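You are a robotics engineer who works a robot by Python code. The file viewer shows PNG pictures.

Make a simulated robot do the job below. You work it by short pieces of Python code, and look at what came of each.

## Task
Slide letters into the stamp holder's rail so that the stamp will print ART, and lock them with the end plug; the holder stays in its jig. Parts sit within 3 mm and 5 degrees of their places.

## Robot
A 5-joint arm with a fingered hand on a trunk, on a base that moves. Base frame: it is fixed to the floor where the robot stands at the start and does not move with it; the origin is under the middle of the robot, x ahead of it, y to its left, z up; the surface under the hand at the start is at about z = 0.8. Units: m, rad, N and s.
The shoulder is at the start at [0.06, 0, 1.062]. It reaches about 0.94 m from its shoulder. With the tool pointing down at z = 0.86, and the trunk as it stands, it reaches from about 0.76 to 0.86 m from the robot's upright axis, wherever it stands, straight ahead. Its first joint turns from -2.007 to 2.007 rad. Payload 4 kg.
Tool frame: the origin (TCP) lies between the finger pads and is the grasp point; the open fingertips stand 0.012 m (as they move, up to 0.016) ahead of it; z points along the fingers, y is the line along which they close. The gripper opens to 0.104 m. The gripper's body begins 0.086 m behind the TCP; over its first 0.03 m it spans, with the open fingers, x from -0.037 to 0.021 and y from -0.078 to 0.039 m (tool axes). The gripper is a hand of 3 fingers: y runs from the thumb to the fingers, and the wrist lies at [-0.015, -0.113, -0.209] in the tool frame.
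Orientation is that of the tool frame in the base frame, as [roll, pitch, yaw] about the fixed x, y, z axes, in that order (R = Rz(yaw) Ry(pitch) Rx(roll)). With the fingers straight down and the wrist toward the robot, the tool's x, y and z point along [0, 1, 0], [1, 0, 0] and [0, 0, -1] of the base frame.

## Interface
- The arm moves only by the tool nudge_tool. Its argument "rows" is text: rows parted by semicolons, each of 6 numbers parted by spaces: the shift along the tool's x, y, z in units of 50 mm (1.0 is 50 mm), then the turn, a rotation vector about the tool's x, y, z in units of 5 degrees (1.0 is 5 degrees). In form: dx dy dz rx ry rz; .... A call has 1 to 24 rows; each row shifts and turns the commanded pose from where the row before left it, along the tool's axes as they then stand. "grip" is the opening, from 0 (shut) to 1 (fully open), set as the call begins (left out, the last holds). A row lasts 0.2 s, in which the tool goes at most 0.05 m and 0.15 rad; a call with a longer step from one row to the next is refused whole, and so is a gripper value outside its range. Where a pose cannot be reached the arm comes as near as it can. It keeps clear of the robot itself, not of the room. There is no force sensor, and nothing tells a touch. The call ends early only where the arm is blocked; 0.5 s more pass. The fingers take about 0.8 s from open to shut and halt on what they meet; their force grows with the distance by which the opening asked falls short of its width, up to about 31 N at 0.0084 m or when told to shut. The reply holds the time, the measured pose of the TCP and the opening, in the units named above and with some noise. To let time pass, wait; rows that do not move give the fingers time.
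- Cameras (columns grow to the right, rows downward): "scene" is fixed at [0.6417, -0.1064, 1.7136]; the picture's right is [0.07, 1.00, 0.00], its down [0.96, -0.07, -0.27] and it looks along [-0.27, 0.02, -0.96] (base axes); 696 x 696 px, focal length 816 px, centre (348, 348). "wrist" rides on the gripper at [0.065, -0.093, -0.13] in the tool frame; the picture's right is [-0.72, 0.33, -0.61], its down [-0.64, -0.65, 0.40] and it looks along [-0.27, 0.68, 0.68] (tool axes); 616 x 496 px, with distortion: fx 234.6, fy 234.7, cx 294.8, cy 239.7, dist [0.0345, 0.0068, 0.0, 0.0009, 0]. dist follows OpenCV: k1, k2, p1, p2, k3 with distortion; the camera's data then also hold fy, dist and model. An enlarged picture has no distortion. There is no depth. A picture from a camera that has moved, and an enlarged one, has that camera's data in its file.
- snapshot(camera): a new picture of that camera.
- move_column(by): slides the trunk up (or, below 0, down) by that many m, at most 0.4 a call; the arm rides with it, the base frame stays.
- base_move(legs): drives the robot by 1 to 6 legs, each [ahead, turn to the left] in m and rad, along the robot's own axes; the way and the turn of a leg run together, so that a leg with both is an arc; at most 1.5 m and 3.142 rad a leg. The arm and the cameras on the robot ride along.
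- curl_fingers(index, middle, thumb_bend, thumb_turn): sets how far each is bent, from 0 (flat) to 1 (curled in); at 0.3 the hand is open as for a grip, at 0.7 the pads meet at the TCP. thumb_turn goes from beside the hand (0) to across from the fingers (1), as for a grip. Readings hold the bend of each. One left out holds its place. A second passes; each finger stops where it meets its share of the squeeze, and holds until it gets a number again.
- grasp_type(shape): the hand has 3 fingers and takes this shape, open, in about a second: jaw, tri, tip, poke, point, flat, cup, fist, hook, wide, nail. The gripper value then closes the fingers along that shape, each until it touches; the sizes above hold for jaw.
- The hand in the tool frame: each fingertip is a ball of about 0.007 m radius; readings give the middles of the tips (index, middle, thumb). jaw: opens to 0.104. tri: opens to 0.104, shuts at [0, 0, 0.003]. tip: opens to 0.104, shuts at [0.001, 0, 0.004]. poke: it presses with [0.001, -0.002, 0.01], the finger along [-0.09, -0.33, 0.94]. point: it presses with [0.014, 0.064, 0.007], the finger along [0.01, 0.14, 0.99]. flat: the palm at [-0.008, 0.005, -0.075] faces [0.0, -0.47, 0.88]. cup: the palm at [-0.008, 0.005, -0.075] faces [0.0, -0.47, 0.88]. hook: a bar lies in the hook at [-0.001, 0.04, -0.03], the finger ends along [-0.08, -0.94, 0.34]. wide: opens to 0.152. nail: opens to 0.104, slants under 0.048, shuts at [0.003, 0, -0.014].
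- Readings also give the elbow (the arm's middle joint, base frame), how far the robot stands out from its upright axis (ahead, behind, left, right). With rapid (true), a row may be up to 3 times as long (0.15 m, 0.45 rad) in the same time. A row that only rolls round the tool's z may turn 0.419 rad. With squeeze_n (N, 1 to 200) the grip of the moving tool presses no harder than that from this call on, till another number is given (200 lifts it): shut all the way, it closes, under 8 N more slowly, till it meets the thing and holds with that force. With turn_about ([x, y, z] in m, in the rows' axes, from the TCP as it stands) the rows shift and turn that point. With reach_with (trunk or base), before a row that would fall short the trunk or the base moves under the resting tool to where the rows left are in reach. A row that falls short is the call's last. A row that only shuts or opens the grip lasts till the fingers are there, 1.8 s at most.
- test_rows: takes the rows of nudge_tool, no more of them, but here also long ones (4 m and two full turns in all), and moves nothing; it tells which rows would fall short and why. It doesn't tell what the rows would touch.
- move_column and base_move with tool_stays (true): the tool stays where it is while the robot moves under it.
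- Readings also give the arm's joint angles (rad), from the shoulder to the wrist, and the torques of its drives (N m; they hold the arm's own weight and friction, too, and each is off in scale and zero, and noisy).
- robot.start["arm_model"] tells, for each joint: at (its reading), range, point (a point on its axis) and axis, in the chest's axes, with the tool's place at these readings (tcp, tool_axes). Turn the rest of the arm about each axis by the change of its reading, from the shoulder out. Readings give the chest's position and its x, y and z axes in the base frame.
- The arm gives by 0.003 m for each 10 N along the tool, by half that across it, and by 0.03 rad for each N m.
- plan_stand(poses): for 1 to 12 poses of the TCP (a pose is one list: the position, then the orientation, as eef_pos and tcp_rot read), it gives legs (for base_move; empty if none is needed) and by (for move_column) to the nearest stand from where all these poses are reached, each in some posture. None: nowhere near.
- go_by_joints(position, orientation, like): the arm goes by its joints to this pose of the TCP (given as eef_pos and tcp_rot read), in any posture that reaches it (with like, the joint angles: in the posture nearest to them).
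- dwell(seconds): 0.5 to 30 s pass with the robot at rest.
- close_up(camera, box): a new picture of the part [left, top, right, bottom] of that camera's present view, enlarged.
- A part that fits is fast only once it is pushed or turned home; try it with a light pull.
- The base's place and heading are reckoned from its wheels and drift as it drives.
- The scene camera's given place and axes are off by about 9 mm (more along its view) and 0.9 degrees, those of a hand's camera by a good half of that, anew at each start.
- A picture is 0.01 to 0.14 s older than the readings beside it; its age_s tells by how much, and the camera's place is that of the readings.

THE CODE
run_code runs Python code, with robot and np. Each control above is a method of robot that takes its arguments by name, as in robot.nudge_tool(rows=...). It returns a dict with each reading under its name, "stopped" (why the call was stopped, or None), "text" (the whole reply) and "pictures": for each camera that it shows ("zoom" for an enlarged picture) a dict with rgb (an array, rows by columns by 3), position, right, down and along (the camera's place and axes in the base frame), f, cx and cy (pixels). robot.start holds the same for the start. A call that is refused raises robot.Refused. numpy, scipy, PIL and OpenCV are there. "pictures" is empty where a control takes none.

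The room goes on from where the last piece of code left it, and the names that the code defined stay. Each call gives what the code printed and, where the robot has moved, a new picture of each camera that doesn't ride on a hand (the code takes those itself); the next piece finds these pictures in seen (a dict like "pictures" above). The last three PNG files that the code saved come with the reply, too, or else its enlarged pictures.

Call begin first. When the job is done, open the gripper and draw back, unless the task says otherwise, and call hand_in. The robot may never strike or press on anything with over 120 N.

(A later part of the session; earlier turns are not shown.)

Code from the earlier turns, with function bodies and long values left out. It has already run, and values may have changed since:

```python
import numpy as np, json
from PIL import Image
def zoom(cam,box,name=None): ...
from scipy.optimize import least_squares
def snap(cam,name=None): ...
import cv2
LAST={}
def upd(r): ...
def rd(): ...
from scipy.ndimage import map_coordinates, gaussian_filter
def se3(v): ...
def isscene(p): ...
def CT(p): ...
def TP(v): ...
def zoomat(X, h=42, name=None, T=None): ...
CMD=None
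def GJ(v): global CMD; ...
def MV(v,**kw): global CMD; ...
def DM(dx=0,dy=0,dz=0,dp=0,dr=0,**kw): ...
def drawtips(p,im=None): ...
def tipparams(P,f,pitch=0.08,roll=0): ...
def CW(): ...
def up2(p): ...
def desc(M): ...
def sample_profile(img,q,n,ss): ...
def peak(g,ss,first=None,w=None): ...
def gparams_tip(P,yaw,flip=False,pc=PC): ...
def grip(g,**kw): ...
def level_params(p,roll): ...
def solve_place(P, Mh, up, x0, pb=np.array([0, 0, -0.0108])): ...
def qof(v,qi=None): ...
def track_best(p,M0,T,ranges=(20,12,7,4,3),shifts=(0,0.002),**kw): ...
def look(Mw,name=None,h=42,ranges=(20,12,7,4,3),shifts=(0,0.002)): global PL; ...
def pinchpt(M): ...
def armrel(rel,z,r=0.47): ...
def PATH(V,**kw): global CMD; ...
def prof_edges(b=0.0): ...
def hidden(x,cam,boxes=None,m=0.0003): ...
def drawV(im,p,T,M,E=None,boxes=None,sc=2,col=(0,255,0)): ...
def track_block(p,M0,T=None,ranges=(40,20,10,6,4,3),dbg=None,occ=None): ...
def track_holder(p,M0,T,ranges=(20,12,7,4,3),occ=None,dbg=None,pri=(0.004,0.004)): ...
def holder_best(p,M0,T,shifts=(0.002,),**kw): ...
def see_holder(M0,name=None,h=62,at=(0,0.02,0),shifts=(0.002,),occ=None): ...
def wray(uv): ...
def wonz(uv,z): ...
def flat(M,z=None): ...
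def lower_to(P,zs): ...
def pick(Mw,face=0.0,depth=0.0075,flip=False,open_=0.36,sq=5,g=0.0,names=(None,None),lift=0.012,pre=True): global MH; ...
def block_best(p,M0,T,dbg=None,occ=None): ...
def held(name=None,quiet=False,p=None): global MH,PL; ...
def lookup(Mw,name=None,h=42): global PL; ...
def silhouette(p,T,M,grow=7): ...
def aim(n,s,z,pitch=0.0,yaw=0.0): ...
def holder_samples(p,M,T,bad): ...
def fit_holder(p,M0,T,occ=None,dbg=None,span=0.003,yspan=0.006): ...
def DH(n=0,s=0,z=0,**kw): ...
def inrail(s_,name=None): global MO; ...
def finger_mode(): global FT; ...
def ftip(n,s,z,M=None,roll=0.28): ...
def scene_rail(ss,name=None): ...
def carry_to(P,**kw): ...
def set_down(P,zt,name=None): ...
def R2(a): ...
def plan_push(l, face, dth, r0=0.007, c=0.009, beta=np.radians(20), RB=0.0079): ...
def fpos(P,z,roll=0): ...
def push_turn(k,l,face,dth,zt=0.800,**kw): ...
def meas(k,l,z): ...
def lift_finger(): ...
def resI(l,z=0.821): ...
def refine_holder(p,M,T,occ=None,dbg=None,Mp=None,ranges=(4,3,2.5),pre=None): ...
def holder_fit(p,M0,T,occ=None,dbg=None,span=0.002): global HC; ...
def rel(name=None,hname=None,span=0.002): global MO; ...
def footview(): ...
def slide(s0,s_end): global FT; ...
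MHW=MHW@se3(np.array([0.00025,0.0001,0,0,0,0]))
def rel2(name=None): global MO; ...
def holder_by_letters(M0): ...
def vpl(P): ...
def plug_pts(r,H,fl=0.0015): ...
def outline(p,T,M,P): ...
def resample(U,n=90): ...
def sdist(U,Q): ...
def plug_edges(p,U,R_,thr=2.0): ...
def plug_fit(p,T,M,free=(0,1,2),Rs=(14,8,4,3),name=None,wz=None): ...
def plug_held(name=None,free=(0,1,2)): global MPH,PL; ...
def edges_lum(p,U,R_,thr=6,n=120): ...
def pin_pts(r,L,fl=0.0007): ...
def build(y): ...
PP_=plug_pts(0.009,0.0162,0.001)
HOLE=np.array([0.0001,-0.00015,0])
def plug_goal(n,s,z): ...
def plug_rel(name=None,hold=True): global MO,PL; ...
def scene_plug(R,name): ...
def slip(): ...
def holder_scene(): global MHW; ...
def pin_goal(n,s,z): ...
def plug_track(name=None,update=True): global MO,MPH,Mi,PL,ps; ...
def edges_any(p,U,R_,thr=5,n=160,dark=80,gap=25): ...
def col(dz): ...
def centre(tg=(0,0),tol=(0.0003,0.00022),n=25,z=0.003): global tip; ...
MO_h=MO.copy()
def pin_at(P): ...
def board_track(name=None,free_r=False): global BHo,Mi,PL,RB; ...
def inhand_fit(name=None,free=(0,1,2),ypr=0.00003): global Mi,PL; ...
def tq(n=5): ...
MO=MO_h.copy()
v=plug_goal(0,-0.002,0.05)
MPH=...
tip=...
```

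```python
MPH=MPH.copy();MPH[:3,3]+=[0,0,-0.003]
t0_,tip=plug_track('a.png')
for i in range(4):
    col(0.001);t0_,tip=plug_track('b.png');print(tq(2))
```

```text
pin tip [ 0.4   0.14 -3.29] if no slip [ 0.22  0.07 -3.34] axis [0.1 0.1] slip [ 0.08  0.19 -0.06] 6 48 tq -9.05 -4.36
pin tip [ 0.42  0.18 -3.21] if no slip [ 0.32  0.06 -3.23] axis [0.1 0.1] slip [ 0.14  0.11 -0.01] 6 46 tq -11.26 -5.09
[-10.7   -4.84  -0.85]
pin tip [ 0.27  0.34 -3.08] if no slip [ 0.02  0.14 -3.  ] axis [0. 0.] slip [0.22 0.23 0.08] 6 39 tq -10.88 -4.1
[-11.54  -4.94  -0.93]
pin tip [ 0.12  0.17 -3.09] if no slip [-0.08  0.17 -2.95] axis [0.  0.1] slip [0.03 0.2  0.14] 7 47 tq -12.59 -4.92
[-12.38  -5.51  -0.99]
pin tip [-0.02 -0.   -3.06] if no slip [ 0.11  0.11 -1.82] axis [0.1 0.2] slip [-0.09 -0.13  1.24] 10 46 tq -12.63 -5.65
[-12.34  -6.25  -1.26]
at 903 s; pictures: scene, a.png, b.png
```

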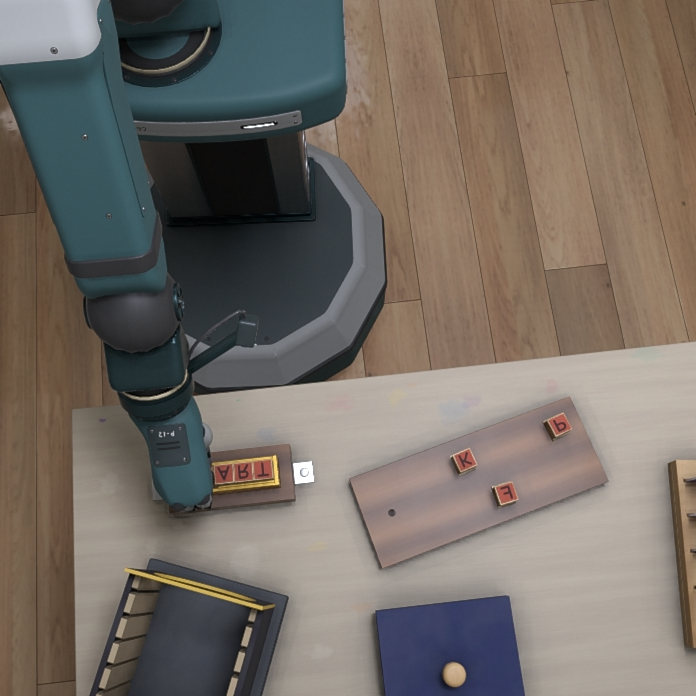

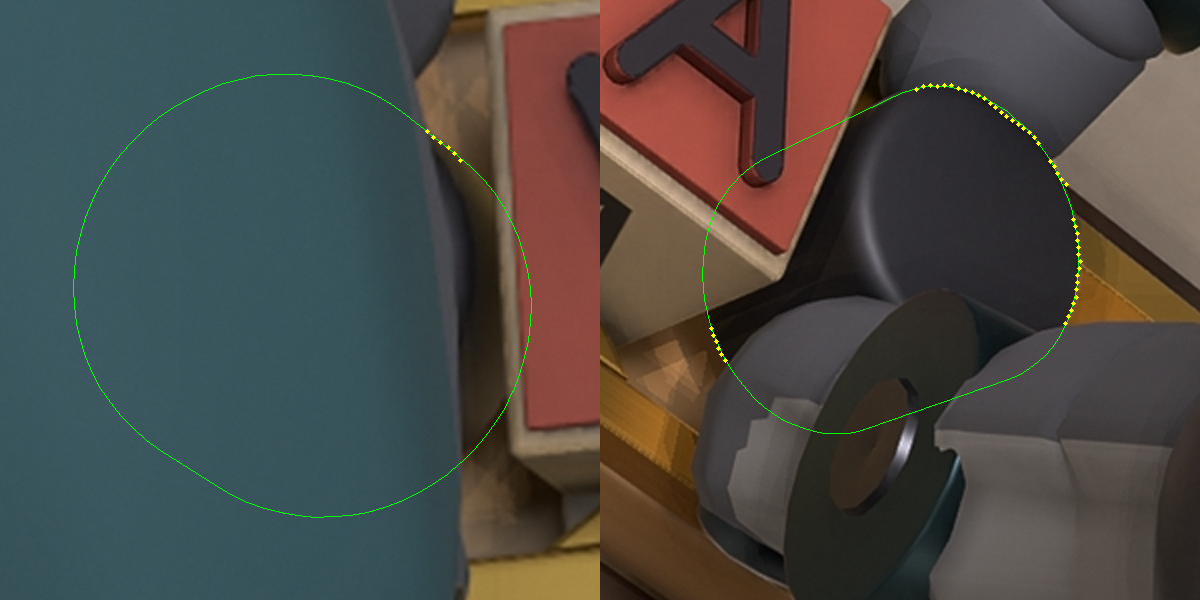

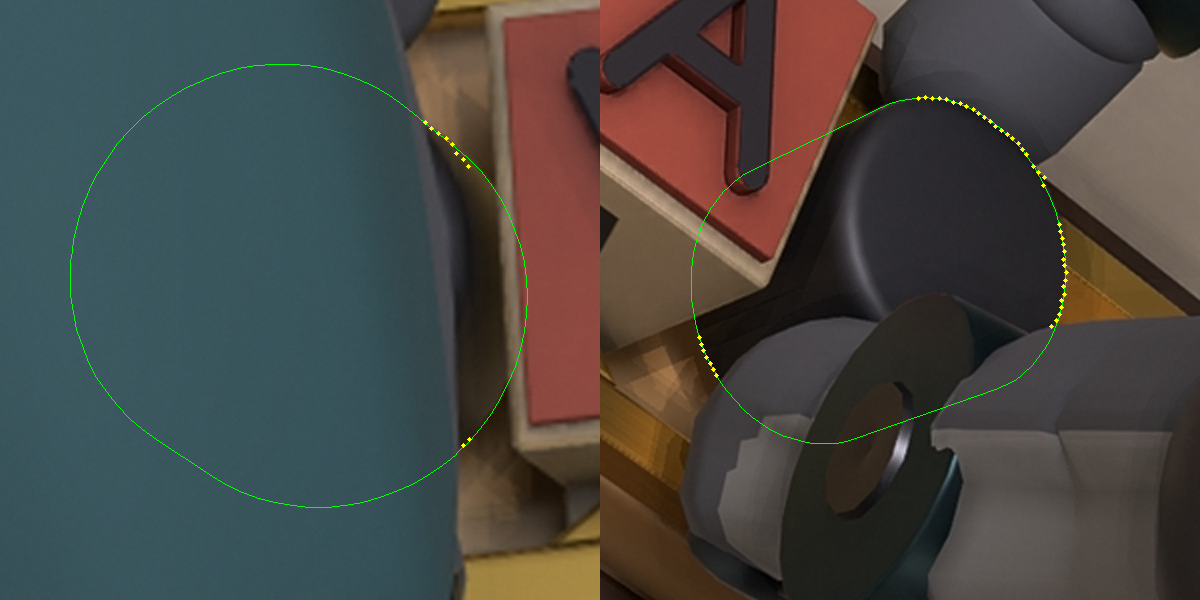

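```python
grip(0.30)
DH(0,-0.001,0.04,step=0.004)
def plug_seat(name=None,z0=0.004):
    # plug's place in the holder from the scene and wrist cameras, hand away from it
    global MO
    MO=holder_by_letters(MO)[0];holder_scene()
    pw=zoomat((MO@[0,0,0.012,1])[:3],T=TP(CMD));Tw=np.linalg.inv(MO)@CW()
    ps=zoom('scene',[180,450,240,510]);Ts_=np.linalg.inv(MHW)@CT(ps)
    Abox=np.array([[a,b,c] for a in(-.0105,.0105) for b in (0.0097,0.03) for c in (0,0.0215)]);y=np.r_[HOLE[:2],z0,0,0]
    mk=lambda y:se3(np.r_[y,0])
    for R_ in (14,8,4,2.5):
        Qs_=edges_any(ps,outline(ps,Ts_,mk(y),PP_),R_,dark=110,thr=2.5,gap=12);Qw=edges_any(pw,outline(pw,Tw,mk(y),PP_),R_,thr=2.5,gap=14)
        if len(Qs_): Qs_=Qs_[sdist(outline(ps,Ts_,np.eye(4),Abox),Qs_)>2]
        Qw=Qw[sdist(outline(pw,Tw,np.eye(4),Abox),Qw)>2]
        def res(y):
            r=np.r_[sdist(outline(ps,Ts_,mk(y),PP_),Qs_) if len(Qs_) else [],sdist(outline(pw,Tw,mk(y),PP_),Qw)]
            return np.r_[r/(1+(r/(R_/5))**2)**0.3,y[3:5]/0.01,(y[:2]-HOLE[:2])/0.0002]
        y=least_squares(res,y,x_scale=[1e-3]*3+[.02,.02]).x
    print('plug base n,s,z',np.round(y[:3]*1000,2),'tilt',np.round(np.degrees(y[3:]),1),len(Qs_),len(Qw))
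    if name:
        im=up2(ps);i2=up2(pw)
        for I,p_,T_,Q_ in ((im,ps,Ts_,Qs_),(i2,pw,Tw,Qw)):
            cv2.polylines(I,[np.int32(outline(p_,T_,mk(y),PP_)*2)],True,(0,255,0),1)
            for q in Q_: cv2.circle(I,tuple(np.int32(q*2)),2,(255,255,0),-1)
        Image.fromarray(np.hstack([im[350:950,300:900],i2[200:800,320:920]])).save(name)
    return y
y=plug_seat('a.png')
DM(dz=0.02,step=0.01)
r=upd(robot.grasp_type(shape='poke'));rd();print(LAST['fingertips'],LAST['bend'],LAST['gripper_width'])
snap('wrist','b.png')
```

```text
grip 0.0301 [[0.0002, 0.0225, 0.0044], [-0.008, -0.0041, -0.047], [0.0001, -0.0235, 0.0029]] [0.57, 0.93, 0.59, 1.0]
holder in scene 3 (array([ 527.89, -248.05,  834.17]), array([0.  , 0.  , 2.73]))
plug base n,s,z [ 0.6  -0.06  3.66] tilt [ 0.3 -0. ] 47 68
[[0.0019, 0.0008, 0.003], [-0.009, -0.0037, -0.0469], [0.0062, -0.0027, -0.0408]] [0.7, 0.93, 1.0, 1.0] 0.0
at 910 s; pictures: scene, a.png, b.png
```

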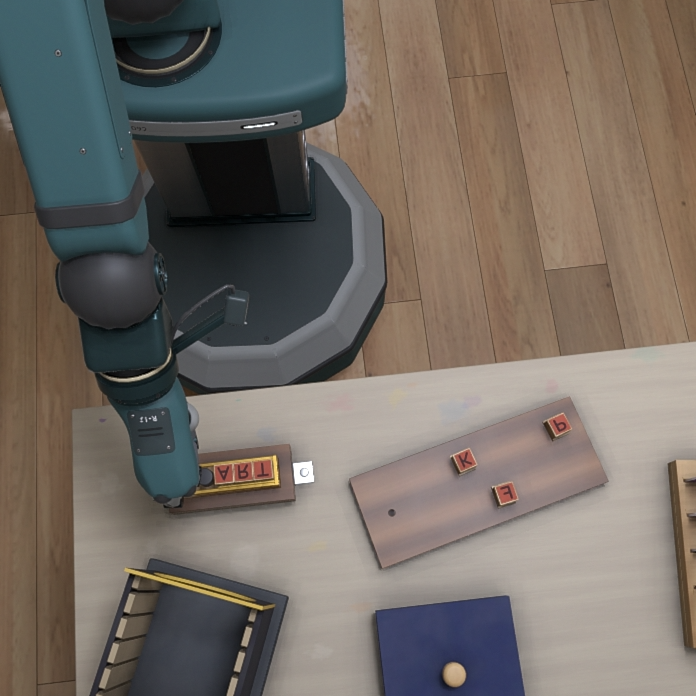

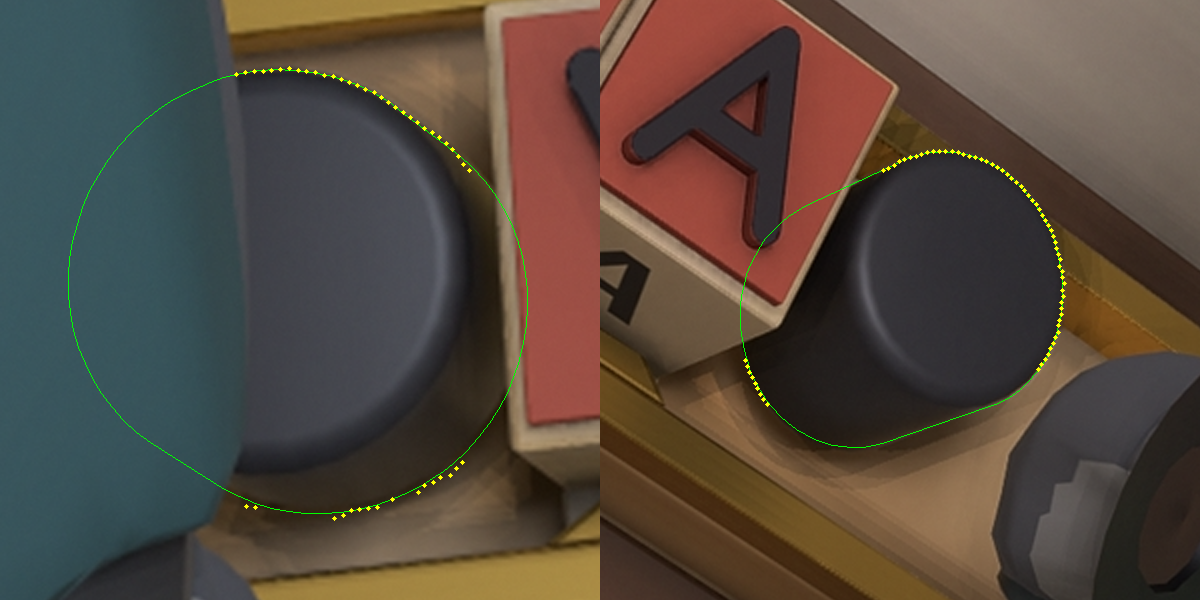

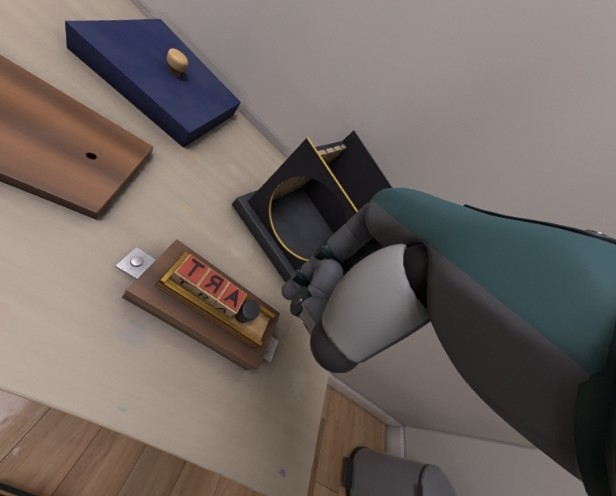

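```python
FT=np.array(LAST['fingertips'][0])
def poke_at(n,s,z): return tipparams((MO@[n,s,z,1])[:3],FT,0.0,0.0)
GJ(poke_at(0.0005,-0.0008,0.06))
MV(poke_at(0.0005,-0.0008,0.032),step=0.005)
def finger_rel(name=None):
    global MO
    MO=holder_by_letters(MO)[0];rd()
    P=(np.linalg.inv(MO)@TP(CMD)@np.r_[LAST['fingertips'][0],1])[:3];print('ball in holder',np.round(P*1000,2),LAST['fingertips'][0])
    return P
P=finger_rel();print(tq(3))
y=plug_seat('a.png')
```

```text
ball in holder [ 0.01  1.19 31.23] [0.0014, -0.0005, 0.0029]
[-12.04  -6.01  -1.25]
holder in scene 3 (array([ 527.89, -248.05,  834.17]), array([0.  , 0.  , 2.73]))
plug base n,s,z [ 0.47 -0.16  3.49] tilt [0.1 0.3] 24 32
at 914 s; pictures: scene, a.png
```

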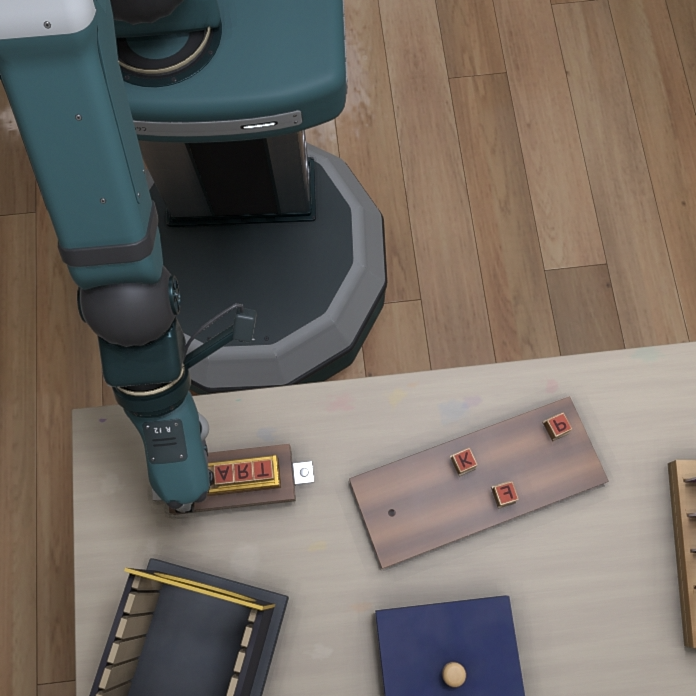

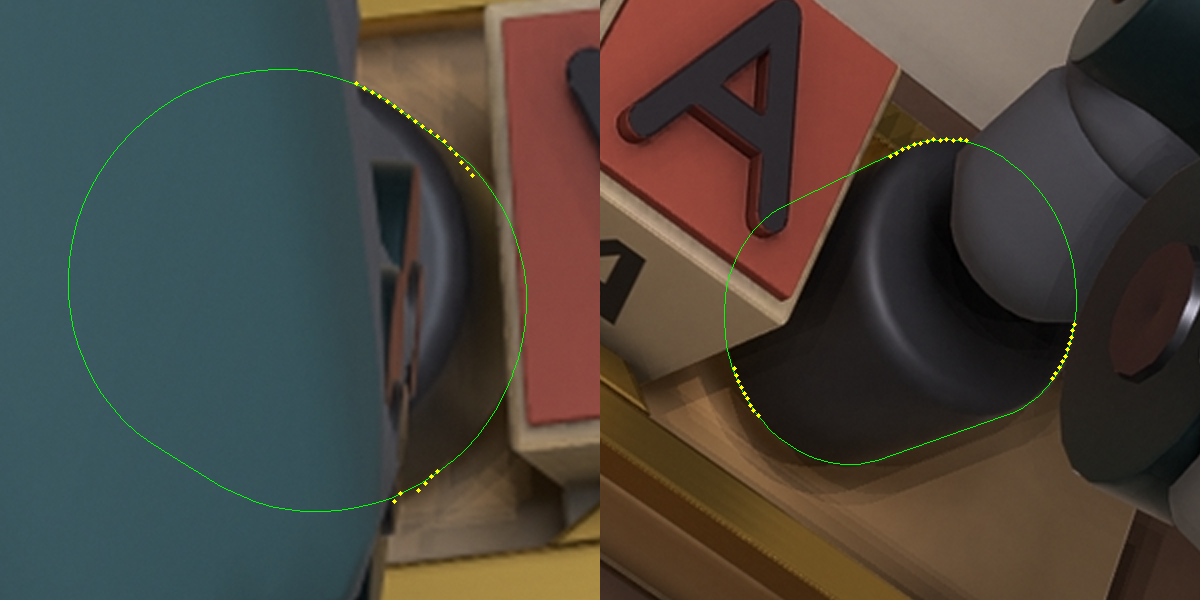

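```python
DH(0.0003,-0.0016,-0.002,step=0.001)
tq0=tq(3);zb=0.0036
for i in range(10):
    col(-0.0015);t=tq(2);F=(t[0]-tq0[0])/0.47
    P=finger_rel();y=plug_seat('a.png',z0=zb);zb=max(y[2],0);print('   F',round(F,1),round((t[1]-tq0[1])/0.39,1),round((t[2]-tq0[2])/0.113,1))
    if F>22 or abs(P[0])>0.005 or abs(P[1])>0.003: break
```

```text
ball in holder [-0.04 -1.54 28.14] [0.0014, -0.0005, 0.0029]
holder in scene 3 (array([ 527.88, -248.05,  834.17]), array([0.  , 0.  , 2.72]))
plug base n,s,z [0.71 0.01 3.4 ] tilt [ 0.2 -0.5] 39 30
   F 1.6 2.9 2.8
ball in holder [ 3.29 -0.76 26.6 ] [0.002, 0.0026, 0.0034]
holder in scene 3 (array([ 528.04, -248.11,  834.17]), array([0.  , 0.  , 2.73]))
plug base n,s,z [ 0.15 -0.58  1.16] tilt [0.3 0. ] 15 7
   F 3.3 4.4 4.2
ball in holder [ 0.4  -0.68 26.36] [0.0024, -0.0009, 0.0031]
holder in scene 3 (array([ 527.89, -248.18,  834.17]), array([0.  , 0.  , 2.73]))
plug base n,s,z [0.68 0.22 3.01] tilt [-0.5 -0.2] 36 26
   F 5.5 6.8 7.7
ball in holder [ 3.46  0.03 26.79] [0.0025, 0.0022, 0.0029]
holder in scene 3 (array([ 527.89, -248.31,  834.17]), array([0.  , 0.  , 2.73]))
plug base n,s,z [ 0.24 -0.78  1.11] tilt [0.3 0. ] 18 8
   F 9.2 10.3 11.8
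ball in holder [-6.66  0.37 27.67] [0.0029, -0.0081, -0.0013]
holder in scene 3 (array([ 527.81, -248.36,  834.17]), array([0.  , 0.  , 2.65]))
plug base n,s,z [-0.14 -0.34 -0.32] tilt [ 0.2 -0.4] 15 25
   F 5.9 7.6 5.8
at 929 s; pictures: scene, a.png
```

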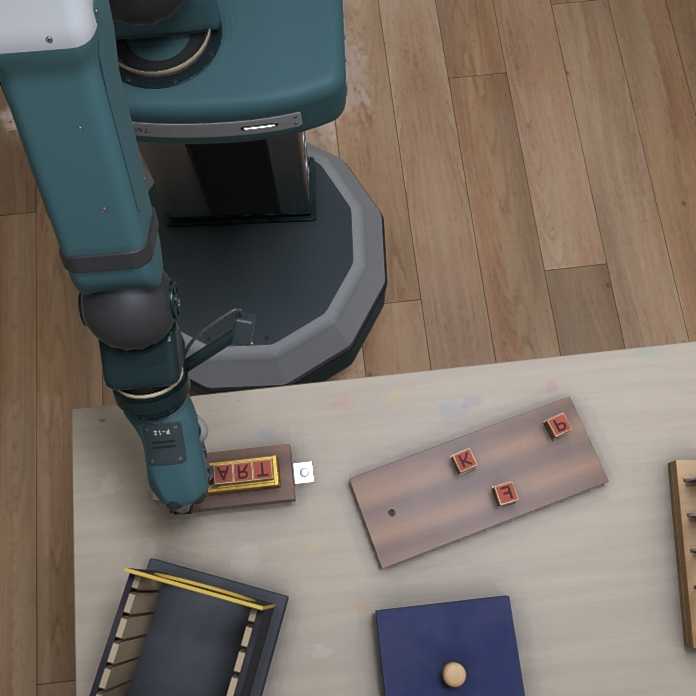

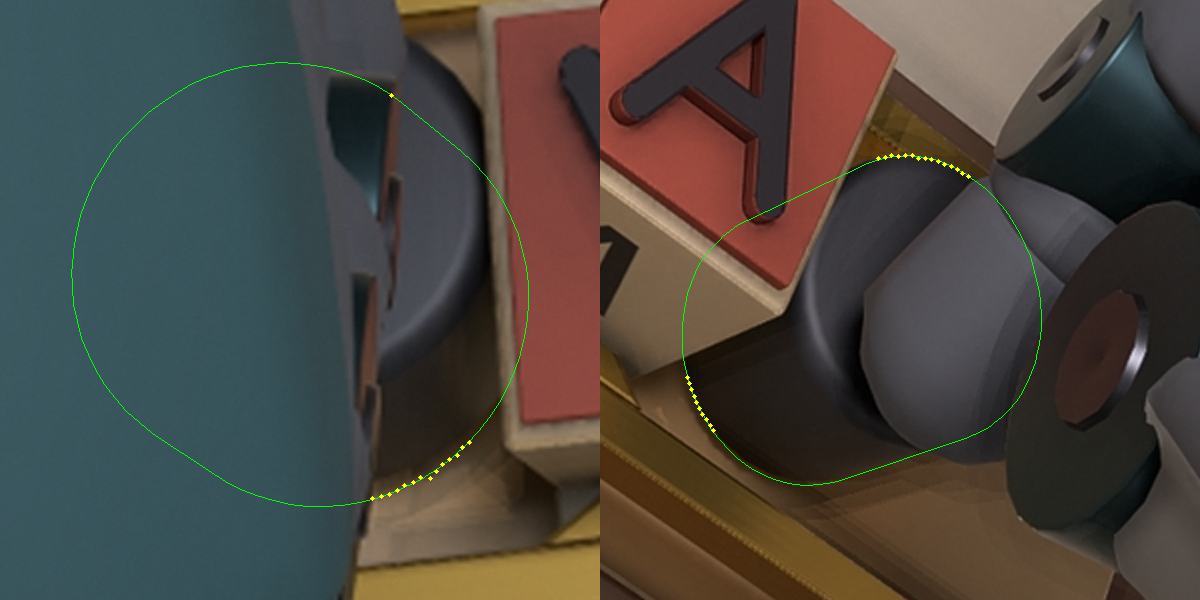

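```python
col(0.012)
DH(0,-0.004,0.045,step=0.008)
DH(0,-0.03,0,step=0.01)
zoom('scene',[180,450,240,510],'b.png')
y=plug_seat('a.png',z0=0.002);print(LAST['fingertips'])
```

```text
holder in scene 3 (array([ 527.83, -248.36,  834.17]), array([0.  , 0.  , 2.64]))
plug base n,s,z [-0.33  0.09 -1.13] tilt [-1.4 -0.5] 55 63
[[0.0011, 0.0015, 0.0035], [-0.009, -0.0037, -0.0469], [0.0052, -0.0024, -0.0413]]
at 932 s; pictures: scene, b.png, a.png
```

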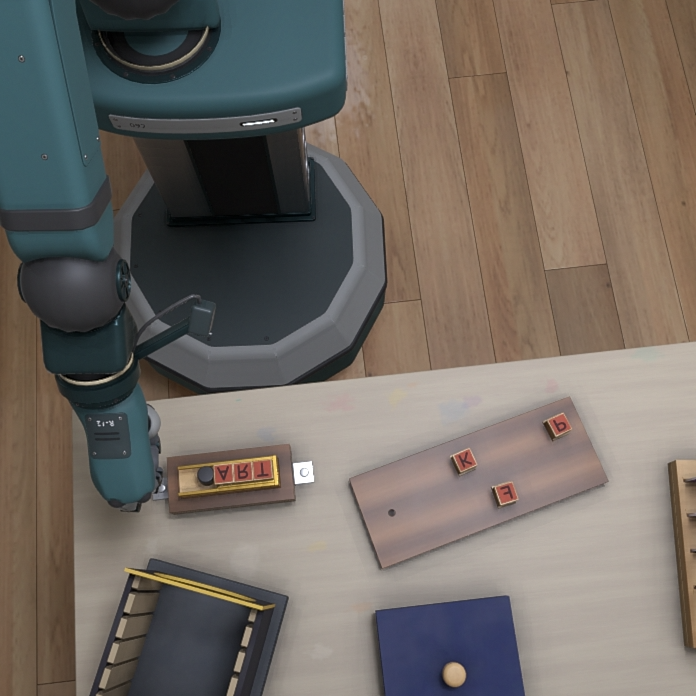

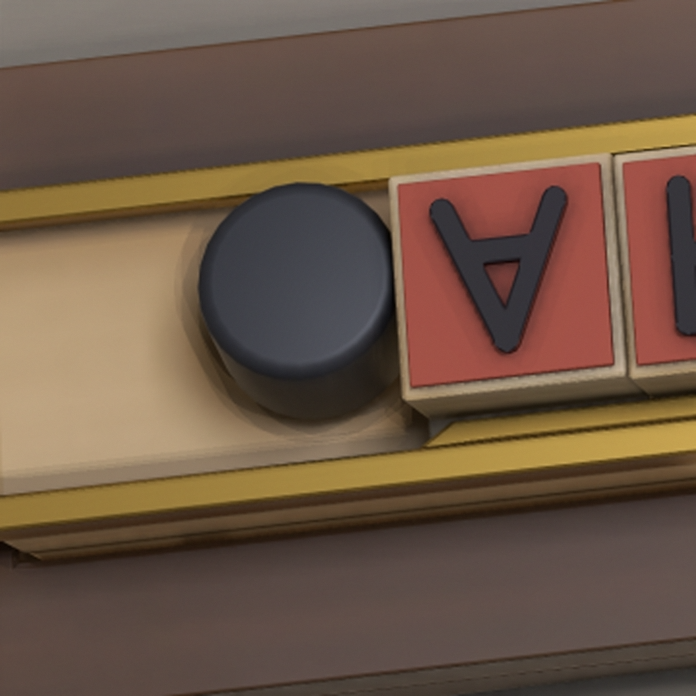

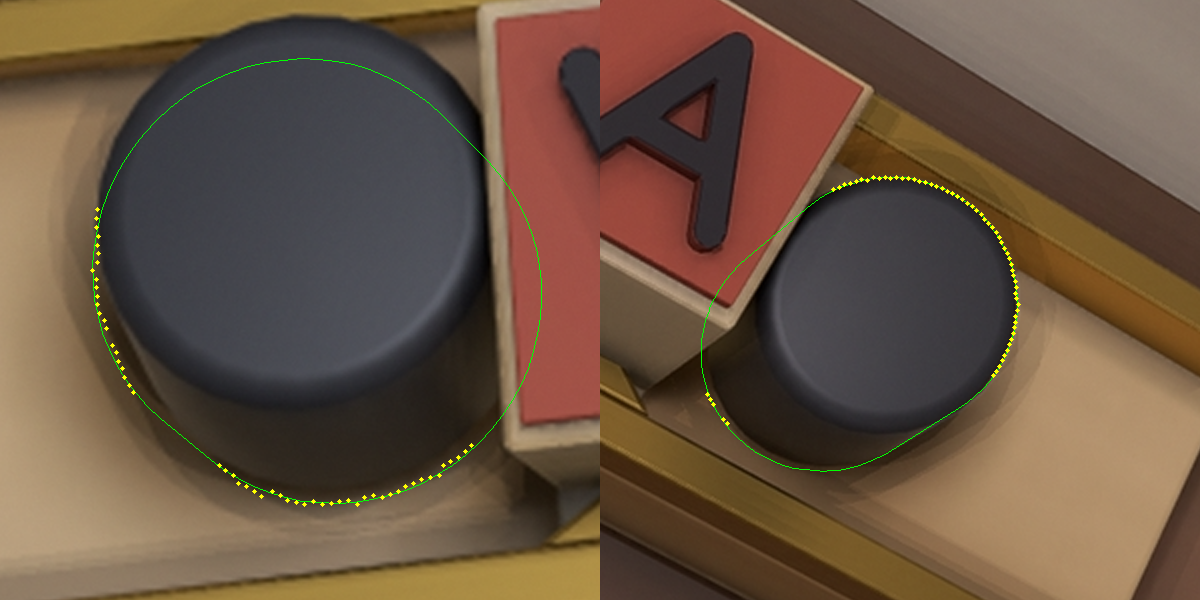

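```python
def plug_seat(name=None,y0=None,tp=0.1):
    global MO
    MO=holder_by_letters(MO)[0];holder_scene()
    pw=zoomat((MO@[0,0,0.012,1])[:3],T=TP(CMD));Tw=np.linalg.inv(MO)@CW()
    ps=zoom('scene',[180,450,240,510]);Ts_=np.linalg.inv(MHW)@CT(ps)
    Abox=np.array([[a,b,c] for a in(-.0105,.0105) for b in (0.0097,0.03) for c in (0,0.0215)]);y=np.array(y0,float)
    mk=lambda y:se3(np.r_[y,0])
    def ed(p,U,R_):
        f=gaussian_filter(p['rgb'].astype(float),(0.7,0.7,0));ss=np.arange(-R_,R_+.01,0.25);out=[]
        for q,nn in zip(*resample(U,140)):
            k=peak(np.gradient(sample_profile(f[...,0],q,nn,ss))*4,ss,first=0.6)
            if k is not None and k[1]>3.5:
                a_,b_=sample_profile(f,q+nn*k[0],nn,np.array([-3.,3.]))
                if a_[0]<95 and a_[0]<a_[2]+(14 if isscene(p) else 8) and b_[0]>a_[0]+16 and b_[0]>b_[2]+10: out.append(q+nn*k[0])
        return np.array(out).reshape(-1,2)
    for R_ in (14,10,6,4,2.5):
        Qs_=ed(ps,outline(ps,Ts_,mk(y),PP_),R_);Qw=ed(pw,outline(pw,Tw,mk(y),PP_),R_)
        Qs_=Qs_[sdist(outline(ps,Ts_,np.eye(4),Abox),Qs_)>2];Qw=Qw[sdist(outline(pw,Tw,np.eye(4),Abox),Qw)>2]
        def res(y):
            r=np.r_[sdist(outline(ps,Ts_,mk(y),PP_),Qs_),sdist(outline(pw,Tw,mk(y),PP_),Qw)];M=mk(y);mid=(M@[0,0,-y[2]-0.001,1])[:2]
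            return np.r_[r/(1+(r/(R_/5))**2)**0.3,y[3:5]/tp,(mid-HOLE[:2])/0.0002]
        y=least_squares(res,y,x_scale=[1e-3]*3+[.02,.02]).x
    M=mk(y);print('plug base n,s,z',np.round(y[:3]*1000,2),'axis n,s deg',np.round(np.degrees(M[:2,2]),1),'top',np.round((M@[0,0,0.0162,1])[:3]*1000,2),len(Qs_),len(Qw))
    if name:
        im=up2(ps);i2=up2(pw)
        for I,p_,T_,Q_ in ((im,ps,Ts_,Qs_),(i2,pw,Tw,Qw)):
            cv2.polylines(I,[np.int32(outline(p_,T_,M,PP_)*2)],True,(0,255,0),1)
            for q in Q_: cv2.circle(I,tuple(np.int32(q*2)),2,(255,255,0),-1)
        Image.fromarray(np.hstack([im[320:920,300:900],i2[200:800,320:920]])).save(name)
    return y
y=plug_seat('a.png',[0,0,0.002,-0.05,-0.14])
upd(robot.grasp_type(shape='tip'));grip(0.0,squeeze_n=200)
for i in range(3): upd(robot.dwell(seconds=0.7));print(LAST['fingertips'],LAST['gripper_width'])
Image.fromarray(drawtips(zoomat(np.array([0,0,0.003]),T=np.eye(4)))).save('b.png')
```

```text
holder in scene 3 (array([ 527.83, -248.36,  834.17]), array([0.  , 0.  , 2.65]))
plug base n,s,z [-0.29  0.07  1.88] axis n,s deg [-6.9  4.6] top [-2.25  1.37 17.91] 58 62
grip 0.0362 [[-0.0008, 0.0394, 0.0036], [-0.009, -0.0037, -0.0469], [0.0013, -0.0111, 0.0026]] [0.45, 0.93, 0.68, 1.0]
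[[0.0, 0.0264, 0.0042], [-0.009, -0.0037, -0.0469], [-0.0006, -0.0059, 0.0034]] 0.0184
[[-0.0004, 0.0183, 0.0048], [-0.009, -0.0037, -0.0469], [0.0003, -0.0039, 0.003]] 0.0092
[[0.0004, 0.0087, 0.0047], [-0.009, -0.0037, -0.0469], [0.0003, -0.0039, 0.003]] 0.0
at 942 s; pictures: scene, a.png, b.png
```

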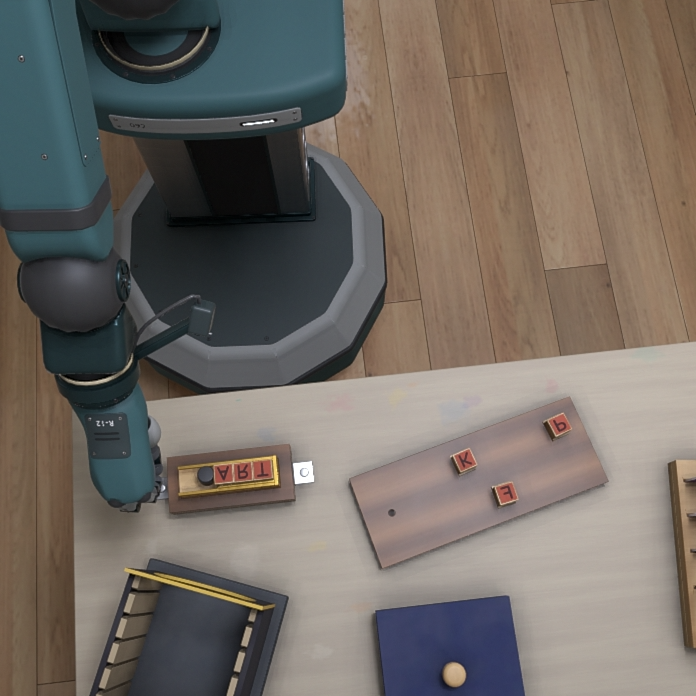

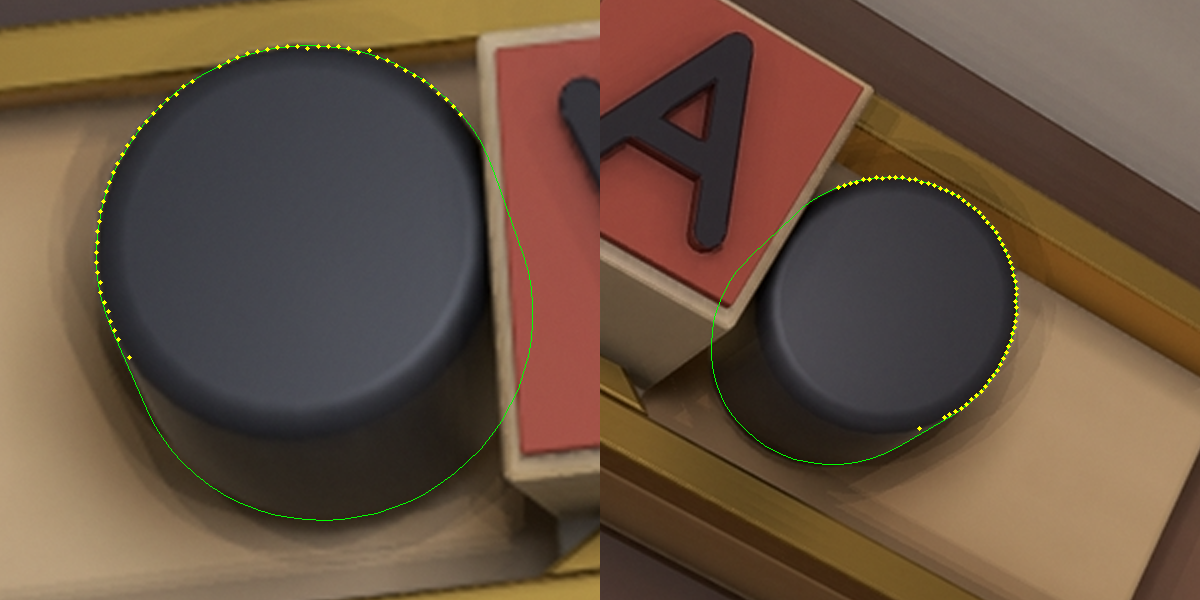

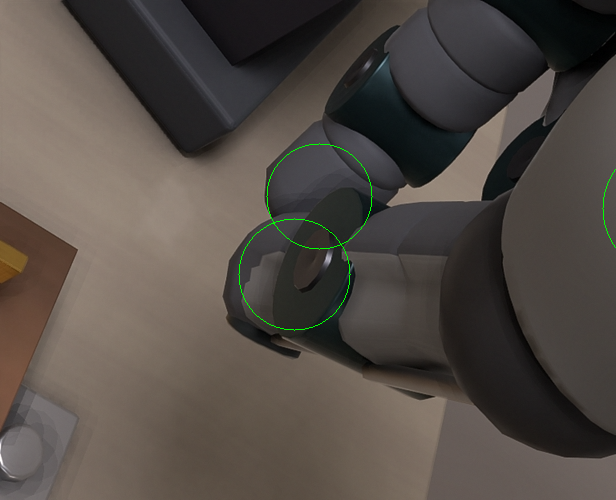

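```python
for i in range(3): upd(robot.dwell(seconds=1));print(LAST['fingertips'],LAST['gripper_width'])
ft=np.array(LAST['fingertips']);FT=(ft[0]+ft[2])/2
GJ(poke_at(-0.0015,-0.0015,0.06))
MV(poke_at(-0.0015,-0.0015,0.031),step=0.005)
def finger_rel():
    global MO
    MO=holder_by_letters(MO)[0];rd();H_=np.linalg.inv(MO)@TP(CMD);ft=np.array(LAST['fingertips'])
    P=ft[[0,2]]@H_[:3,:3].T+H_[:3,3];print('balls in holder',np.round(P*1000,1).tolist(),'tcp',np.round(H_[:3,3]*1000,1))
    return P
P=finger_rel();tq0=tq(3);print(tq0)
zoomat((MO@[0,0,0.016,1])[:3],T=TP(CMD),name='a.png')
```

```text
[[0.0028, 0.0039, 0.0029], [-0.0087, -0.0024, -0.0546], [-0.0047, -0.0014, 0.0006]] 0.0
[[0.0028, 0.0039, 0.0029], [-0.0093, -0.0022, -0.0575], [-0.0054, -0.0003, 0.0009]] 0.0
[[0.0058, -0.0124, -0.0043], [-0.0094, -0.0013, -0.059], [-0.0063, 0.0101, -0.0029]] 0.0
balls in holder [[-13.0, 5.1, 32.5], [9.2, -7.4, 31.1]] tcp [-0.7 -1.  28.2]
[-12.13  -6.26  -1.17]
at 949 s; pictures: scene, a.png
```

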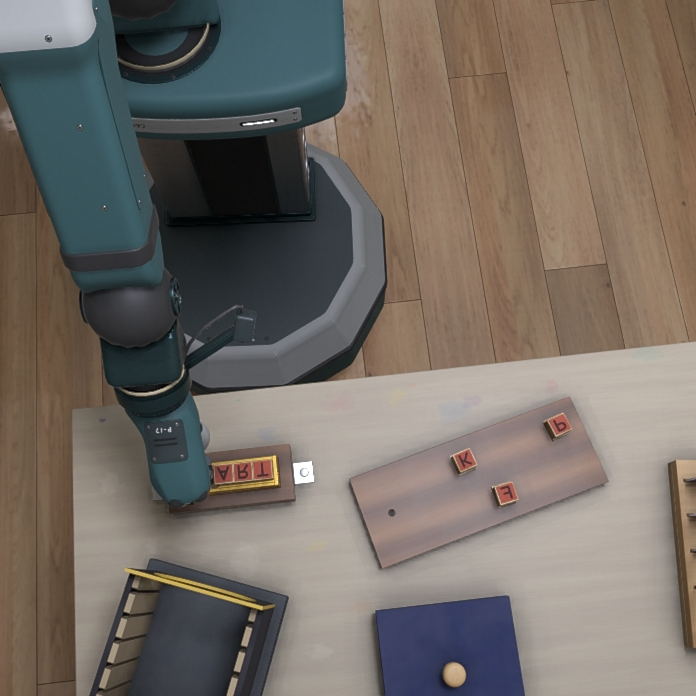

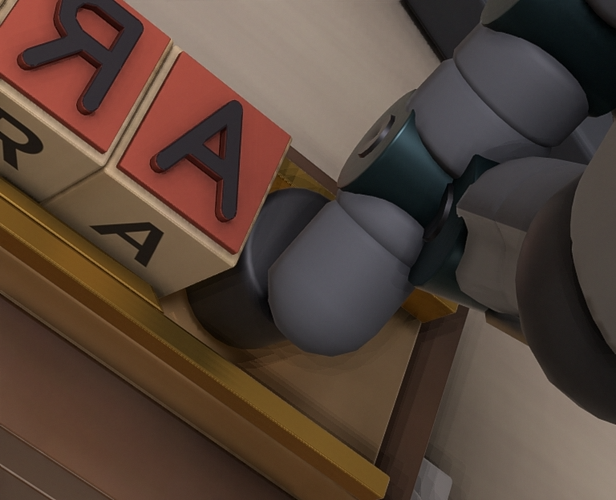

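```python
DM(dz=0.04,step=0.01)
grip(0.35);upd(robot.dwell(seconds=1));print(LAST['fingertips'],LAST['bend'])
upd(robot.curl_fingers(index=0.68,middle=0.93,thumb_bend=0.68,thumb_turn=1.0))
for i in range(3): upd(robot.dwell(seconds=1));print(LAST['fingertips'],LAST['bend'])
Image.fromarray(drawtips(zoomat(np.array([0,0,0.003]),T=np.eye(4)))).save('b.png')
```

```text
grip 0.036 [[-0.0003, 0.0246, 0.0042], [-0.0087, -0.0039, -0.0467], [0.0004, -0.0257, 0.0033]] [0.56, 0.93, 0.57, 1.0]
[[-0.0003, 0.0246, 0.0042], [-0.0087, -0.0039, -0.0467], [0.0004, -0.0257, 0.0033]] [0.56, 0.93, 0.57, 1.0]
[[0.0057, 0.01, 0.0044], [-0.0098, -0.0134, -0.0457], [0.0001, -0.0115, 0.003]] [0.68, 0.93, 0.68, 1.0]
[[0.0057, 0.01, 0.0044], [-0.0098, -0.0134, -0.0457], [0.0001, -0.0115, 0.003]] [0.68, 0.93, 0.68, 1.0]
[[0.0057, 0.01, 0.0044], [-0.0098, -0.0134, -0.0457], [0.0001, -0.0115, 0.003]] [0.68, 0.93, 0.68, 1.0]
at 957 s; pictures: scene, b.png
```

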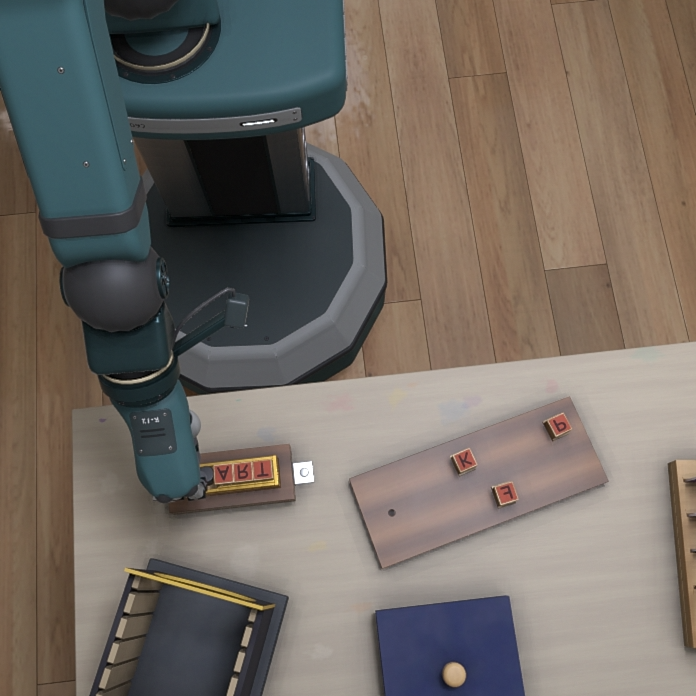

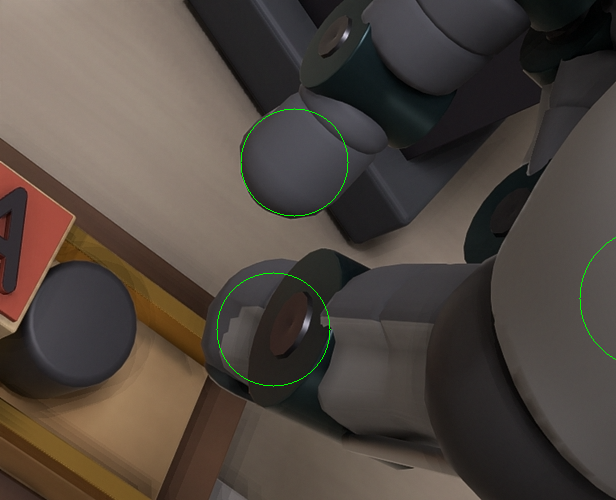

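```python
upd(robot.curl_fingers(index=0.70,thumb_bend=0.70));upd(robot.dwell(seconds=1));ft=np.array(LAST['fingertips']);print(ft,LAST['bend']);FT=(ft[0]+ft[2])/2
GJ(poke_at(-0.001,-0.001,0.05))
MV(poke_at(-0.001,-0.001,0.031),step=0.005);P=finger_rel();e=P.mean(0)-[-0.001,-0.001,0.0285]
DH(*(-e),step=0.001);P=finger_rel();tq0=tq(3);print(tq0)
ims=[]
def press(dz):
    col(-dz);t=tq(1);P=finger_rel();F=np.array([(t[0]-tq0[0])/0.47,(t[1]-tq0[1])/0.39,(t[2]-tq0[2])/0.113]);print('   F',np.round(F,1))
    ims.append(zoomat((MO@[0,0,0.014,1])[:3],T=TP(CMD))['rgb'][80:420,130:490]);return P,F
for i in range(4): P,F=press(0.0015)
Image.fromarray(np.vstack([np.hstack(ims[:2]),np.hstack(ims[2:4])])).save('a.png')
```

```text
[[ 0.0057  0.0074  0.0047]
 [-0.0098 -0.0134 -0.0457]
 [-0.0003 -0.0087  0.0034]] [0.7, 0.93, 0.7, 1.0]
balls in holder [[6.6, 0.4, 28.4], [-9.4, -5.1, 29.4]] tcp [-1.  -5.2 33.1]
balls in holder [[8.1, 2.3, 29.4], [-7.8, -3.2, 30.4]] tcp [ 0.6 -3.3 34.1]
[-12.31  -6.07  -1.23]
balls in holder [[8.1, 2.4, 27.6], [-7.8, -3.0, 28.7]] tcp [ 0.6 -3.1 32.4]
   F [-0.9 -0.2  0.4]
balls in holder [[8.0, 2.5, 26.0], [-7.9, -3.0, 27.0]] tcp [ 0.5 -3.1 30.7]
   F [ 0.5 -0.2  0.9]
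balls in holder [[8.1, 2.5, 25.1], [-7.8, -2.9, 26.1]] tcp [ 0.6 -3.  29.8]
   F [0.2 0.3 0. ]
balls in holder [[8.8, 3.0, 24.5], [-8.0, -2.8, 24.5]] tcp [ 0.4 -2.9 28.2]
   F [1.  1.3 1.9]
at 971 s; pictures: scene, a.png
```

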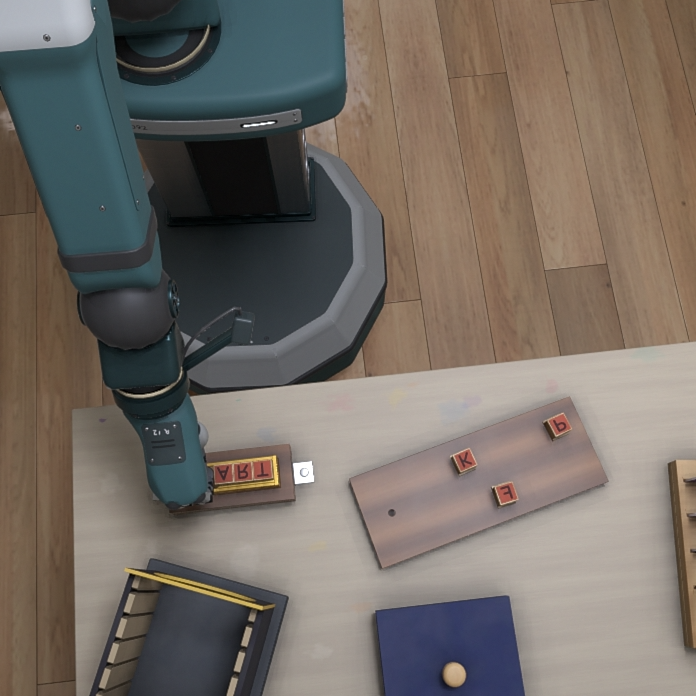

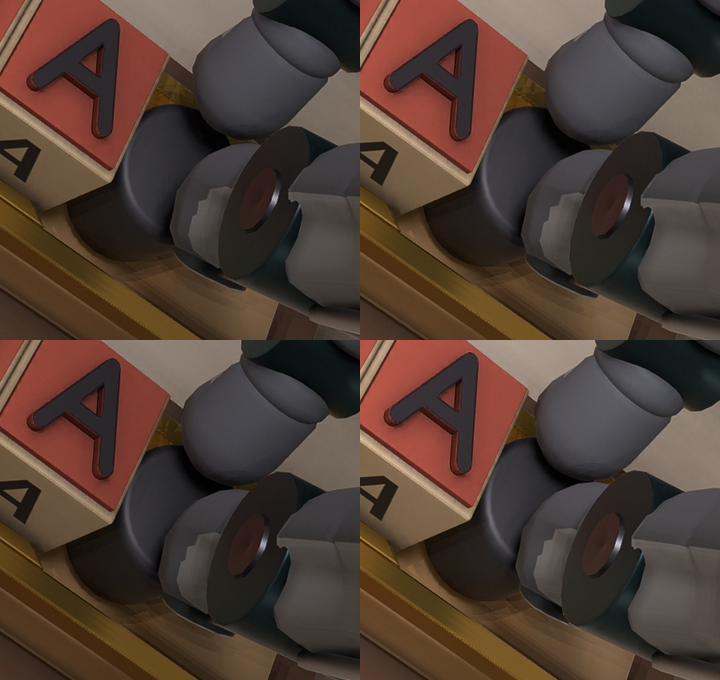

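```python
col(0.003);DH(-0.0022,-0.0006,0,step=0.001);P=finger_rel();ims=[]
for i in range(4):
    P,F=press(0.0018)
    if F.mean()>12: break
while len(ims)<4: ims.append(ims[-1]*0)
Image.fromarray(np.vstack([np.hstack(ims[:2]),np.hstack(ims[2:4])])).save('a.png')
```

```text
balls in holder [[6.3, 1.4, 27.2], [-10.6, -3.5, 28.3]] tcp [-2.  -4.  30.5]
balls in holder [[5.2, 3.6, 26.3], [-10.9, -3.1, 27.8]] tcp [-2.3 -3.6 30.1]
   F [4.7 4.7 4.6]
balls in holder [[13.5, -0.1, 23.6], [-11.0, -3.6, 25.3]] tcp [-1.9 -4.2 28.4]
   F [2.9 2.3 2.7]
balls in holder [[3.4, -2.1, 22.5], [-11.9, -4.6, 23.4]] tcp [-2.5 -4.5 26.7]
   F [2.5 5.6 5. ]
balls in holder [[4.5, 3.6, 21.7], [-9.8, -3.6, 22.7]] tcp [-1.  -4.1 25.6]
   F [6.6 7.9 8.8]
at 981 s; pictures: scene, a.png
```

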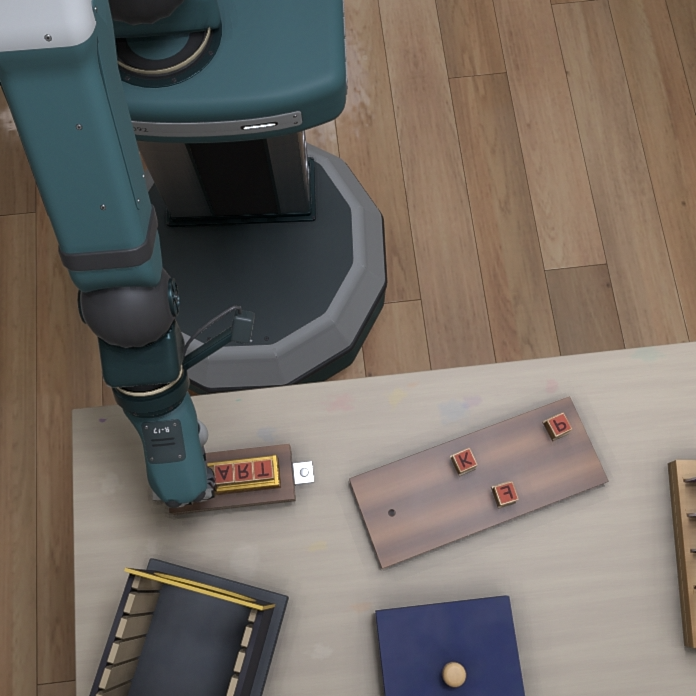

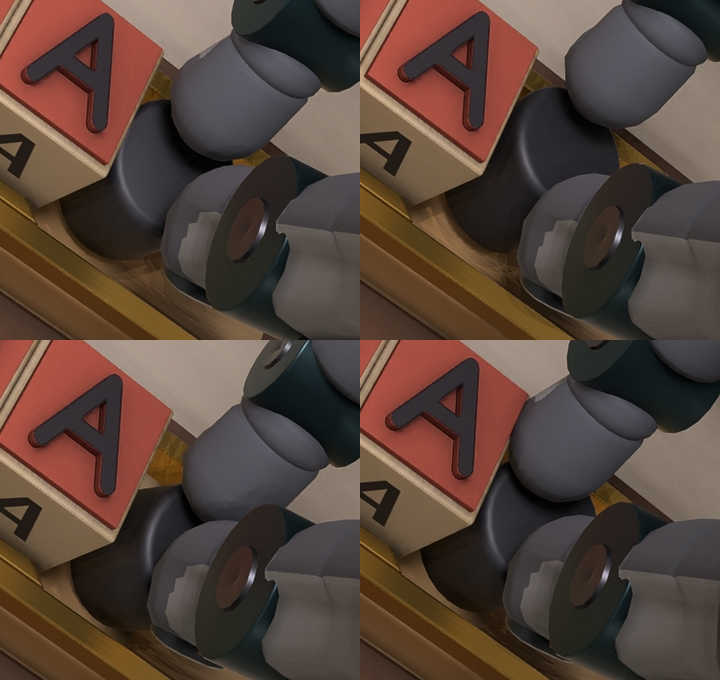

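```python
col(0.014)
DH(0,-0.004,0.04,step=0.008)
DH(0,-0.03,0,step=0.01)
zoom('scene',[180,450,240,510],'b.png')
y=plug_seat('a.png',[0,0,0.001,0,0]);print(LAST['fingertips'])
```

```text
holder in scene 3 (array([ 528.8 , -248.2 ,  834.17]), array([0.  , 0.  , 3.07]))
plug base n,s,z [-0.45 -0.26 -0.31] axis n,s deg [-5.7  0.6] top [-2.06 -0.08 15.81] 71 61
[[0.0088, 0.0034, 0.0024], [-0.0095, -0.0134, -0.0461], [0.0003, -0.0087, 0.0029]]
at 984 s; pictures: scene, b.png, a.png
```

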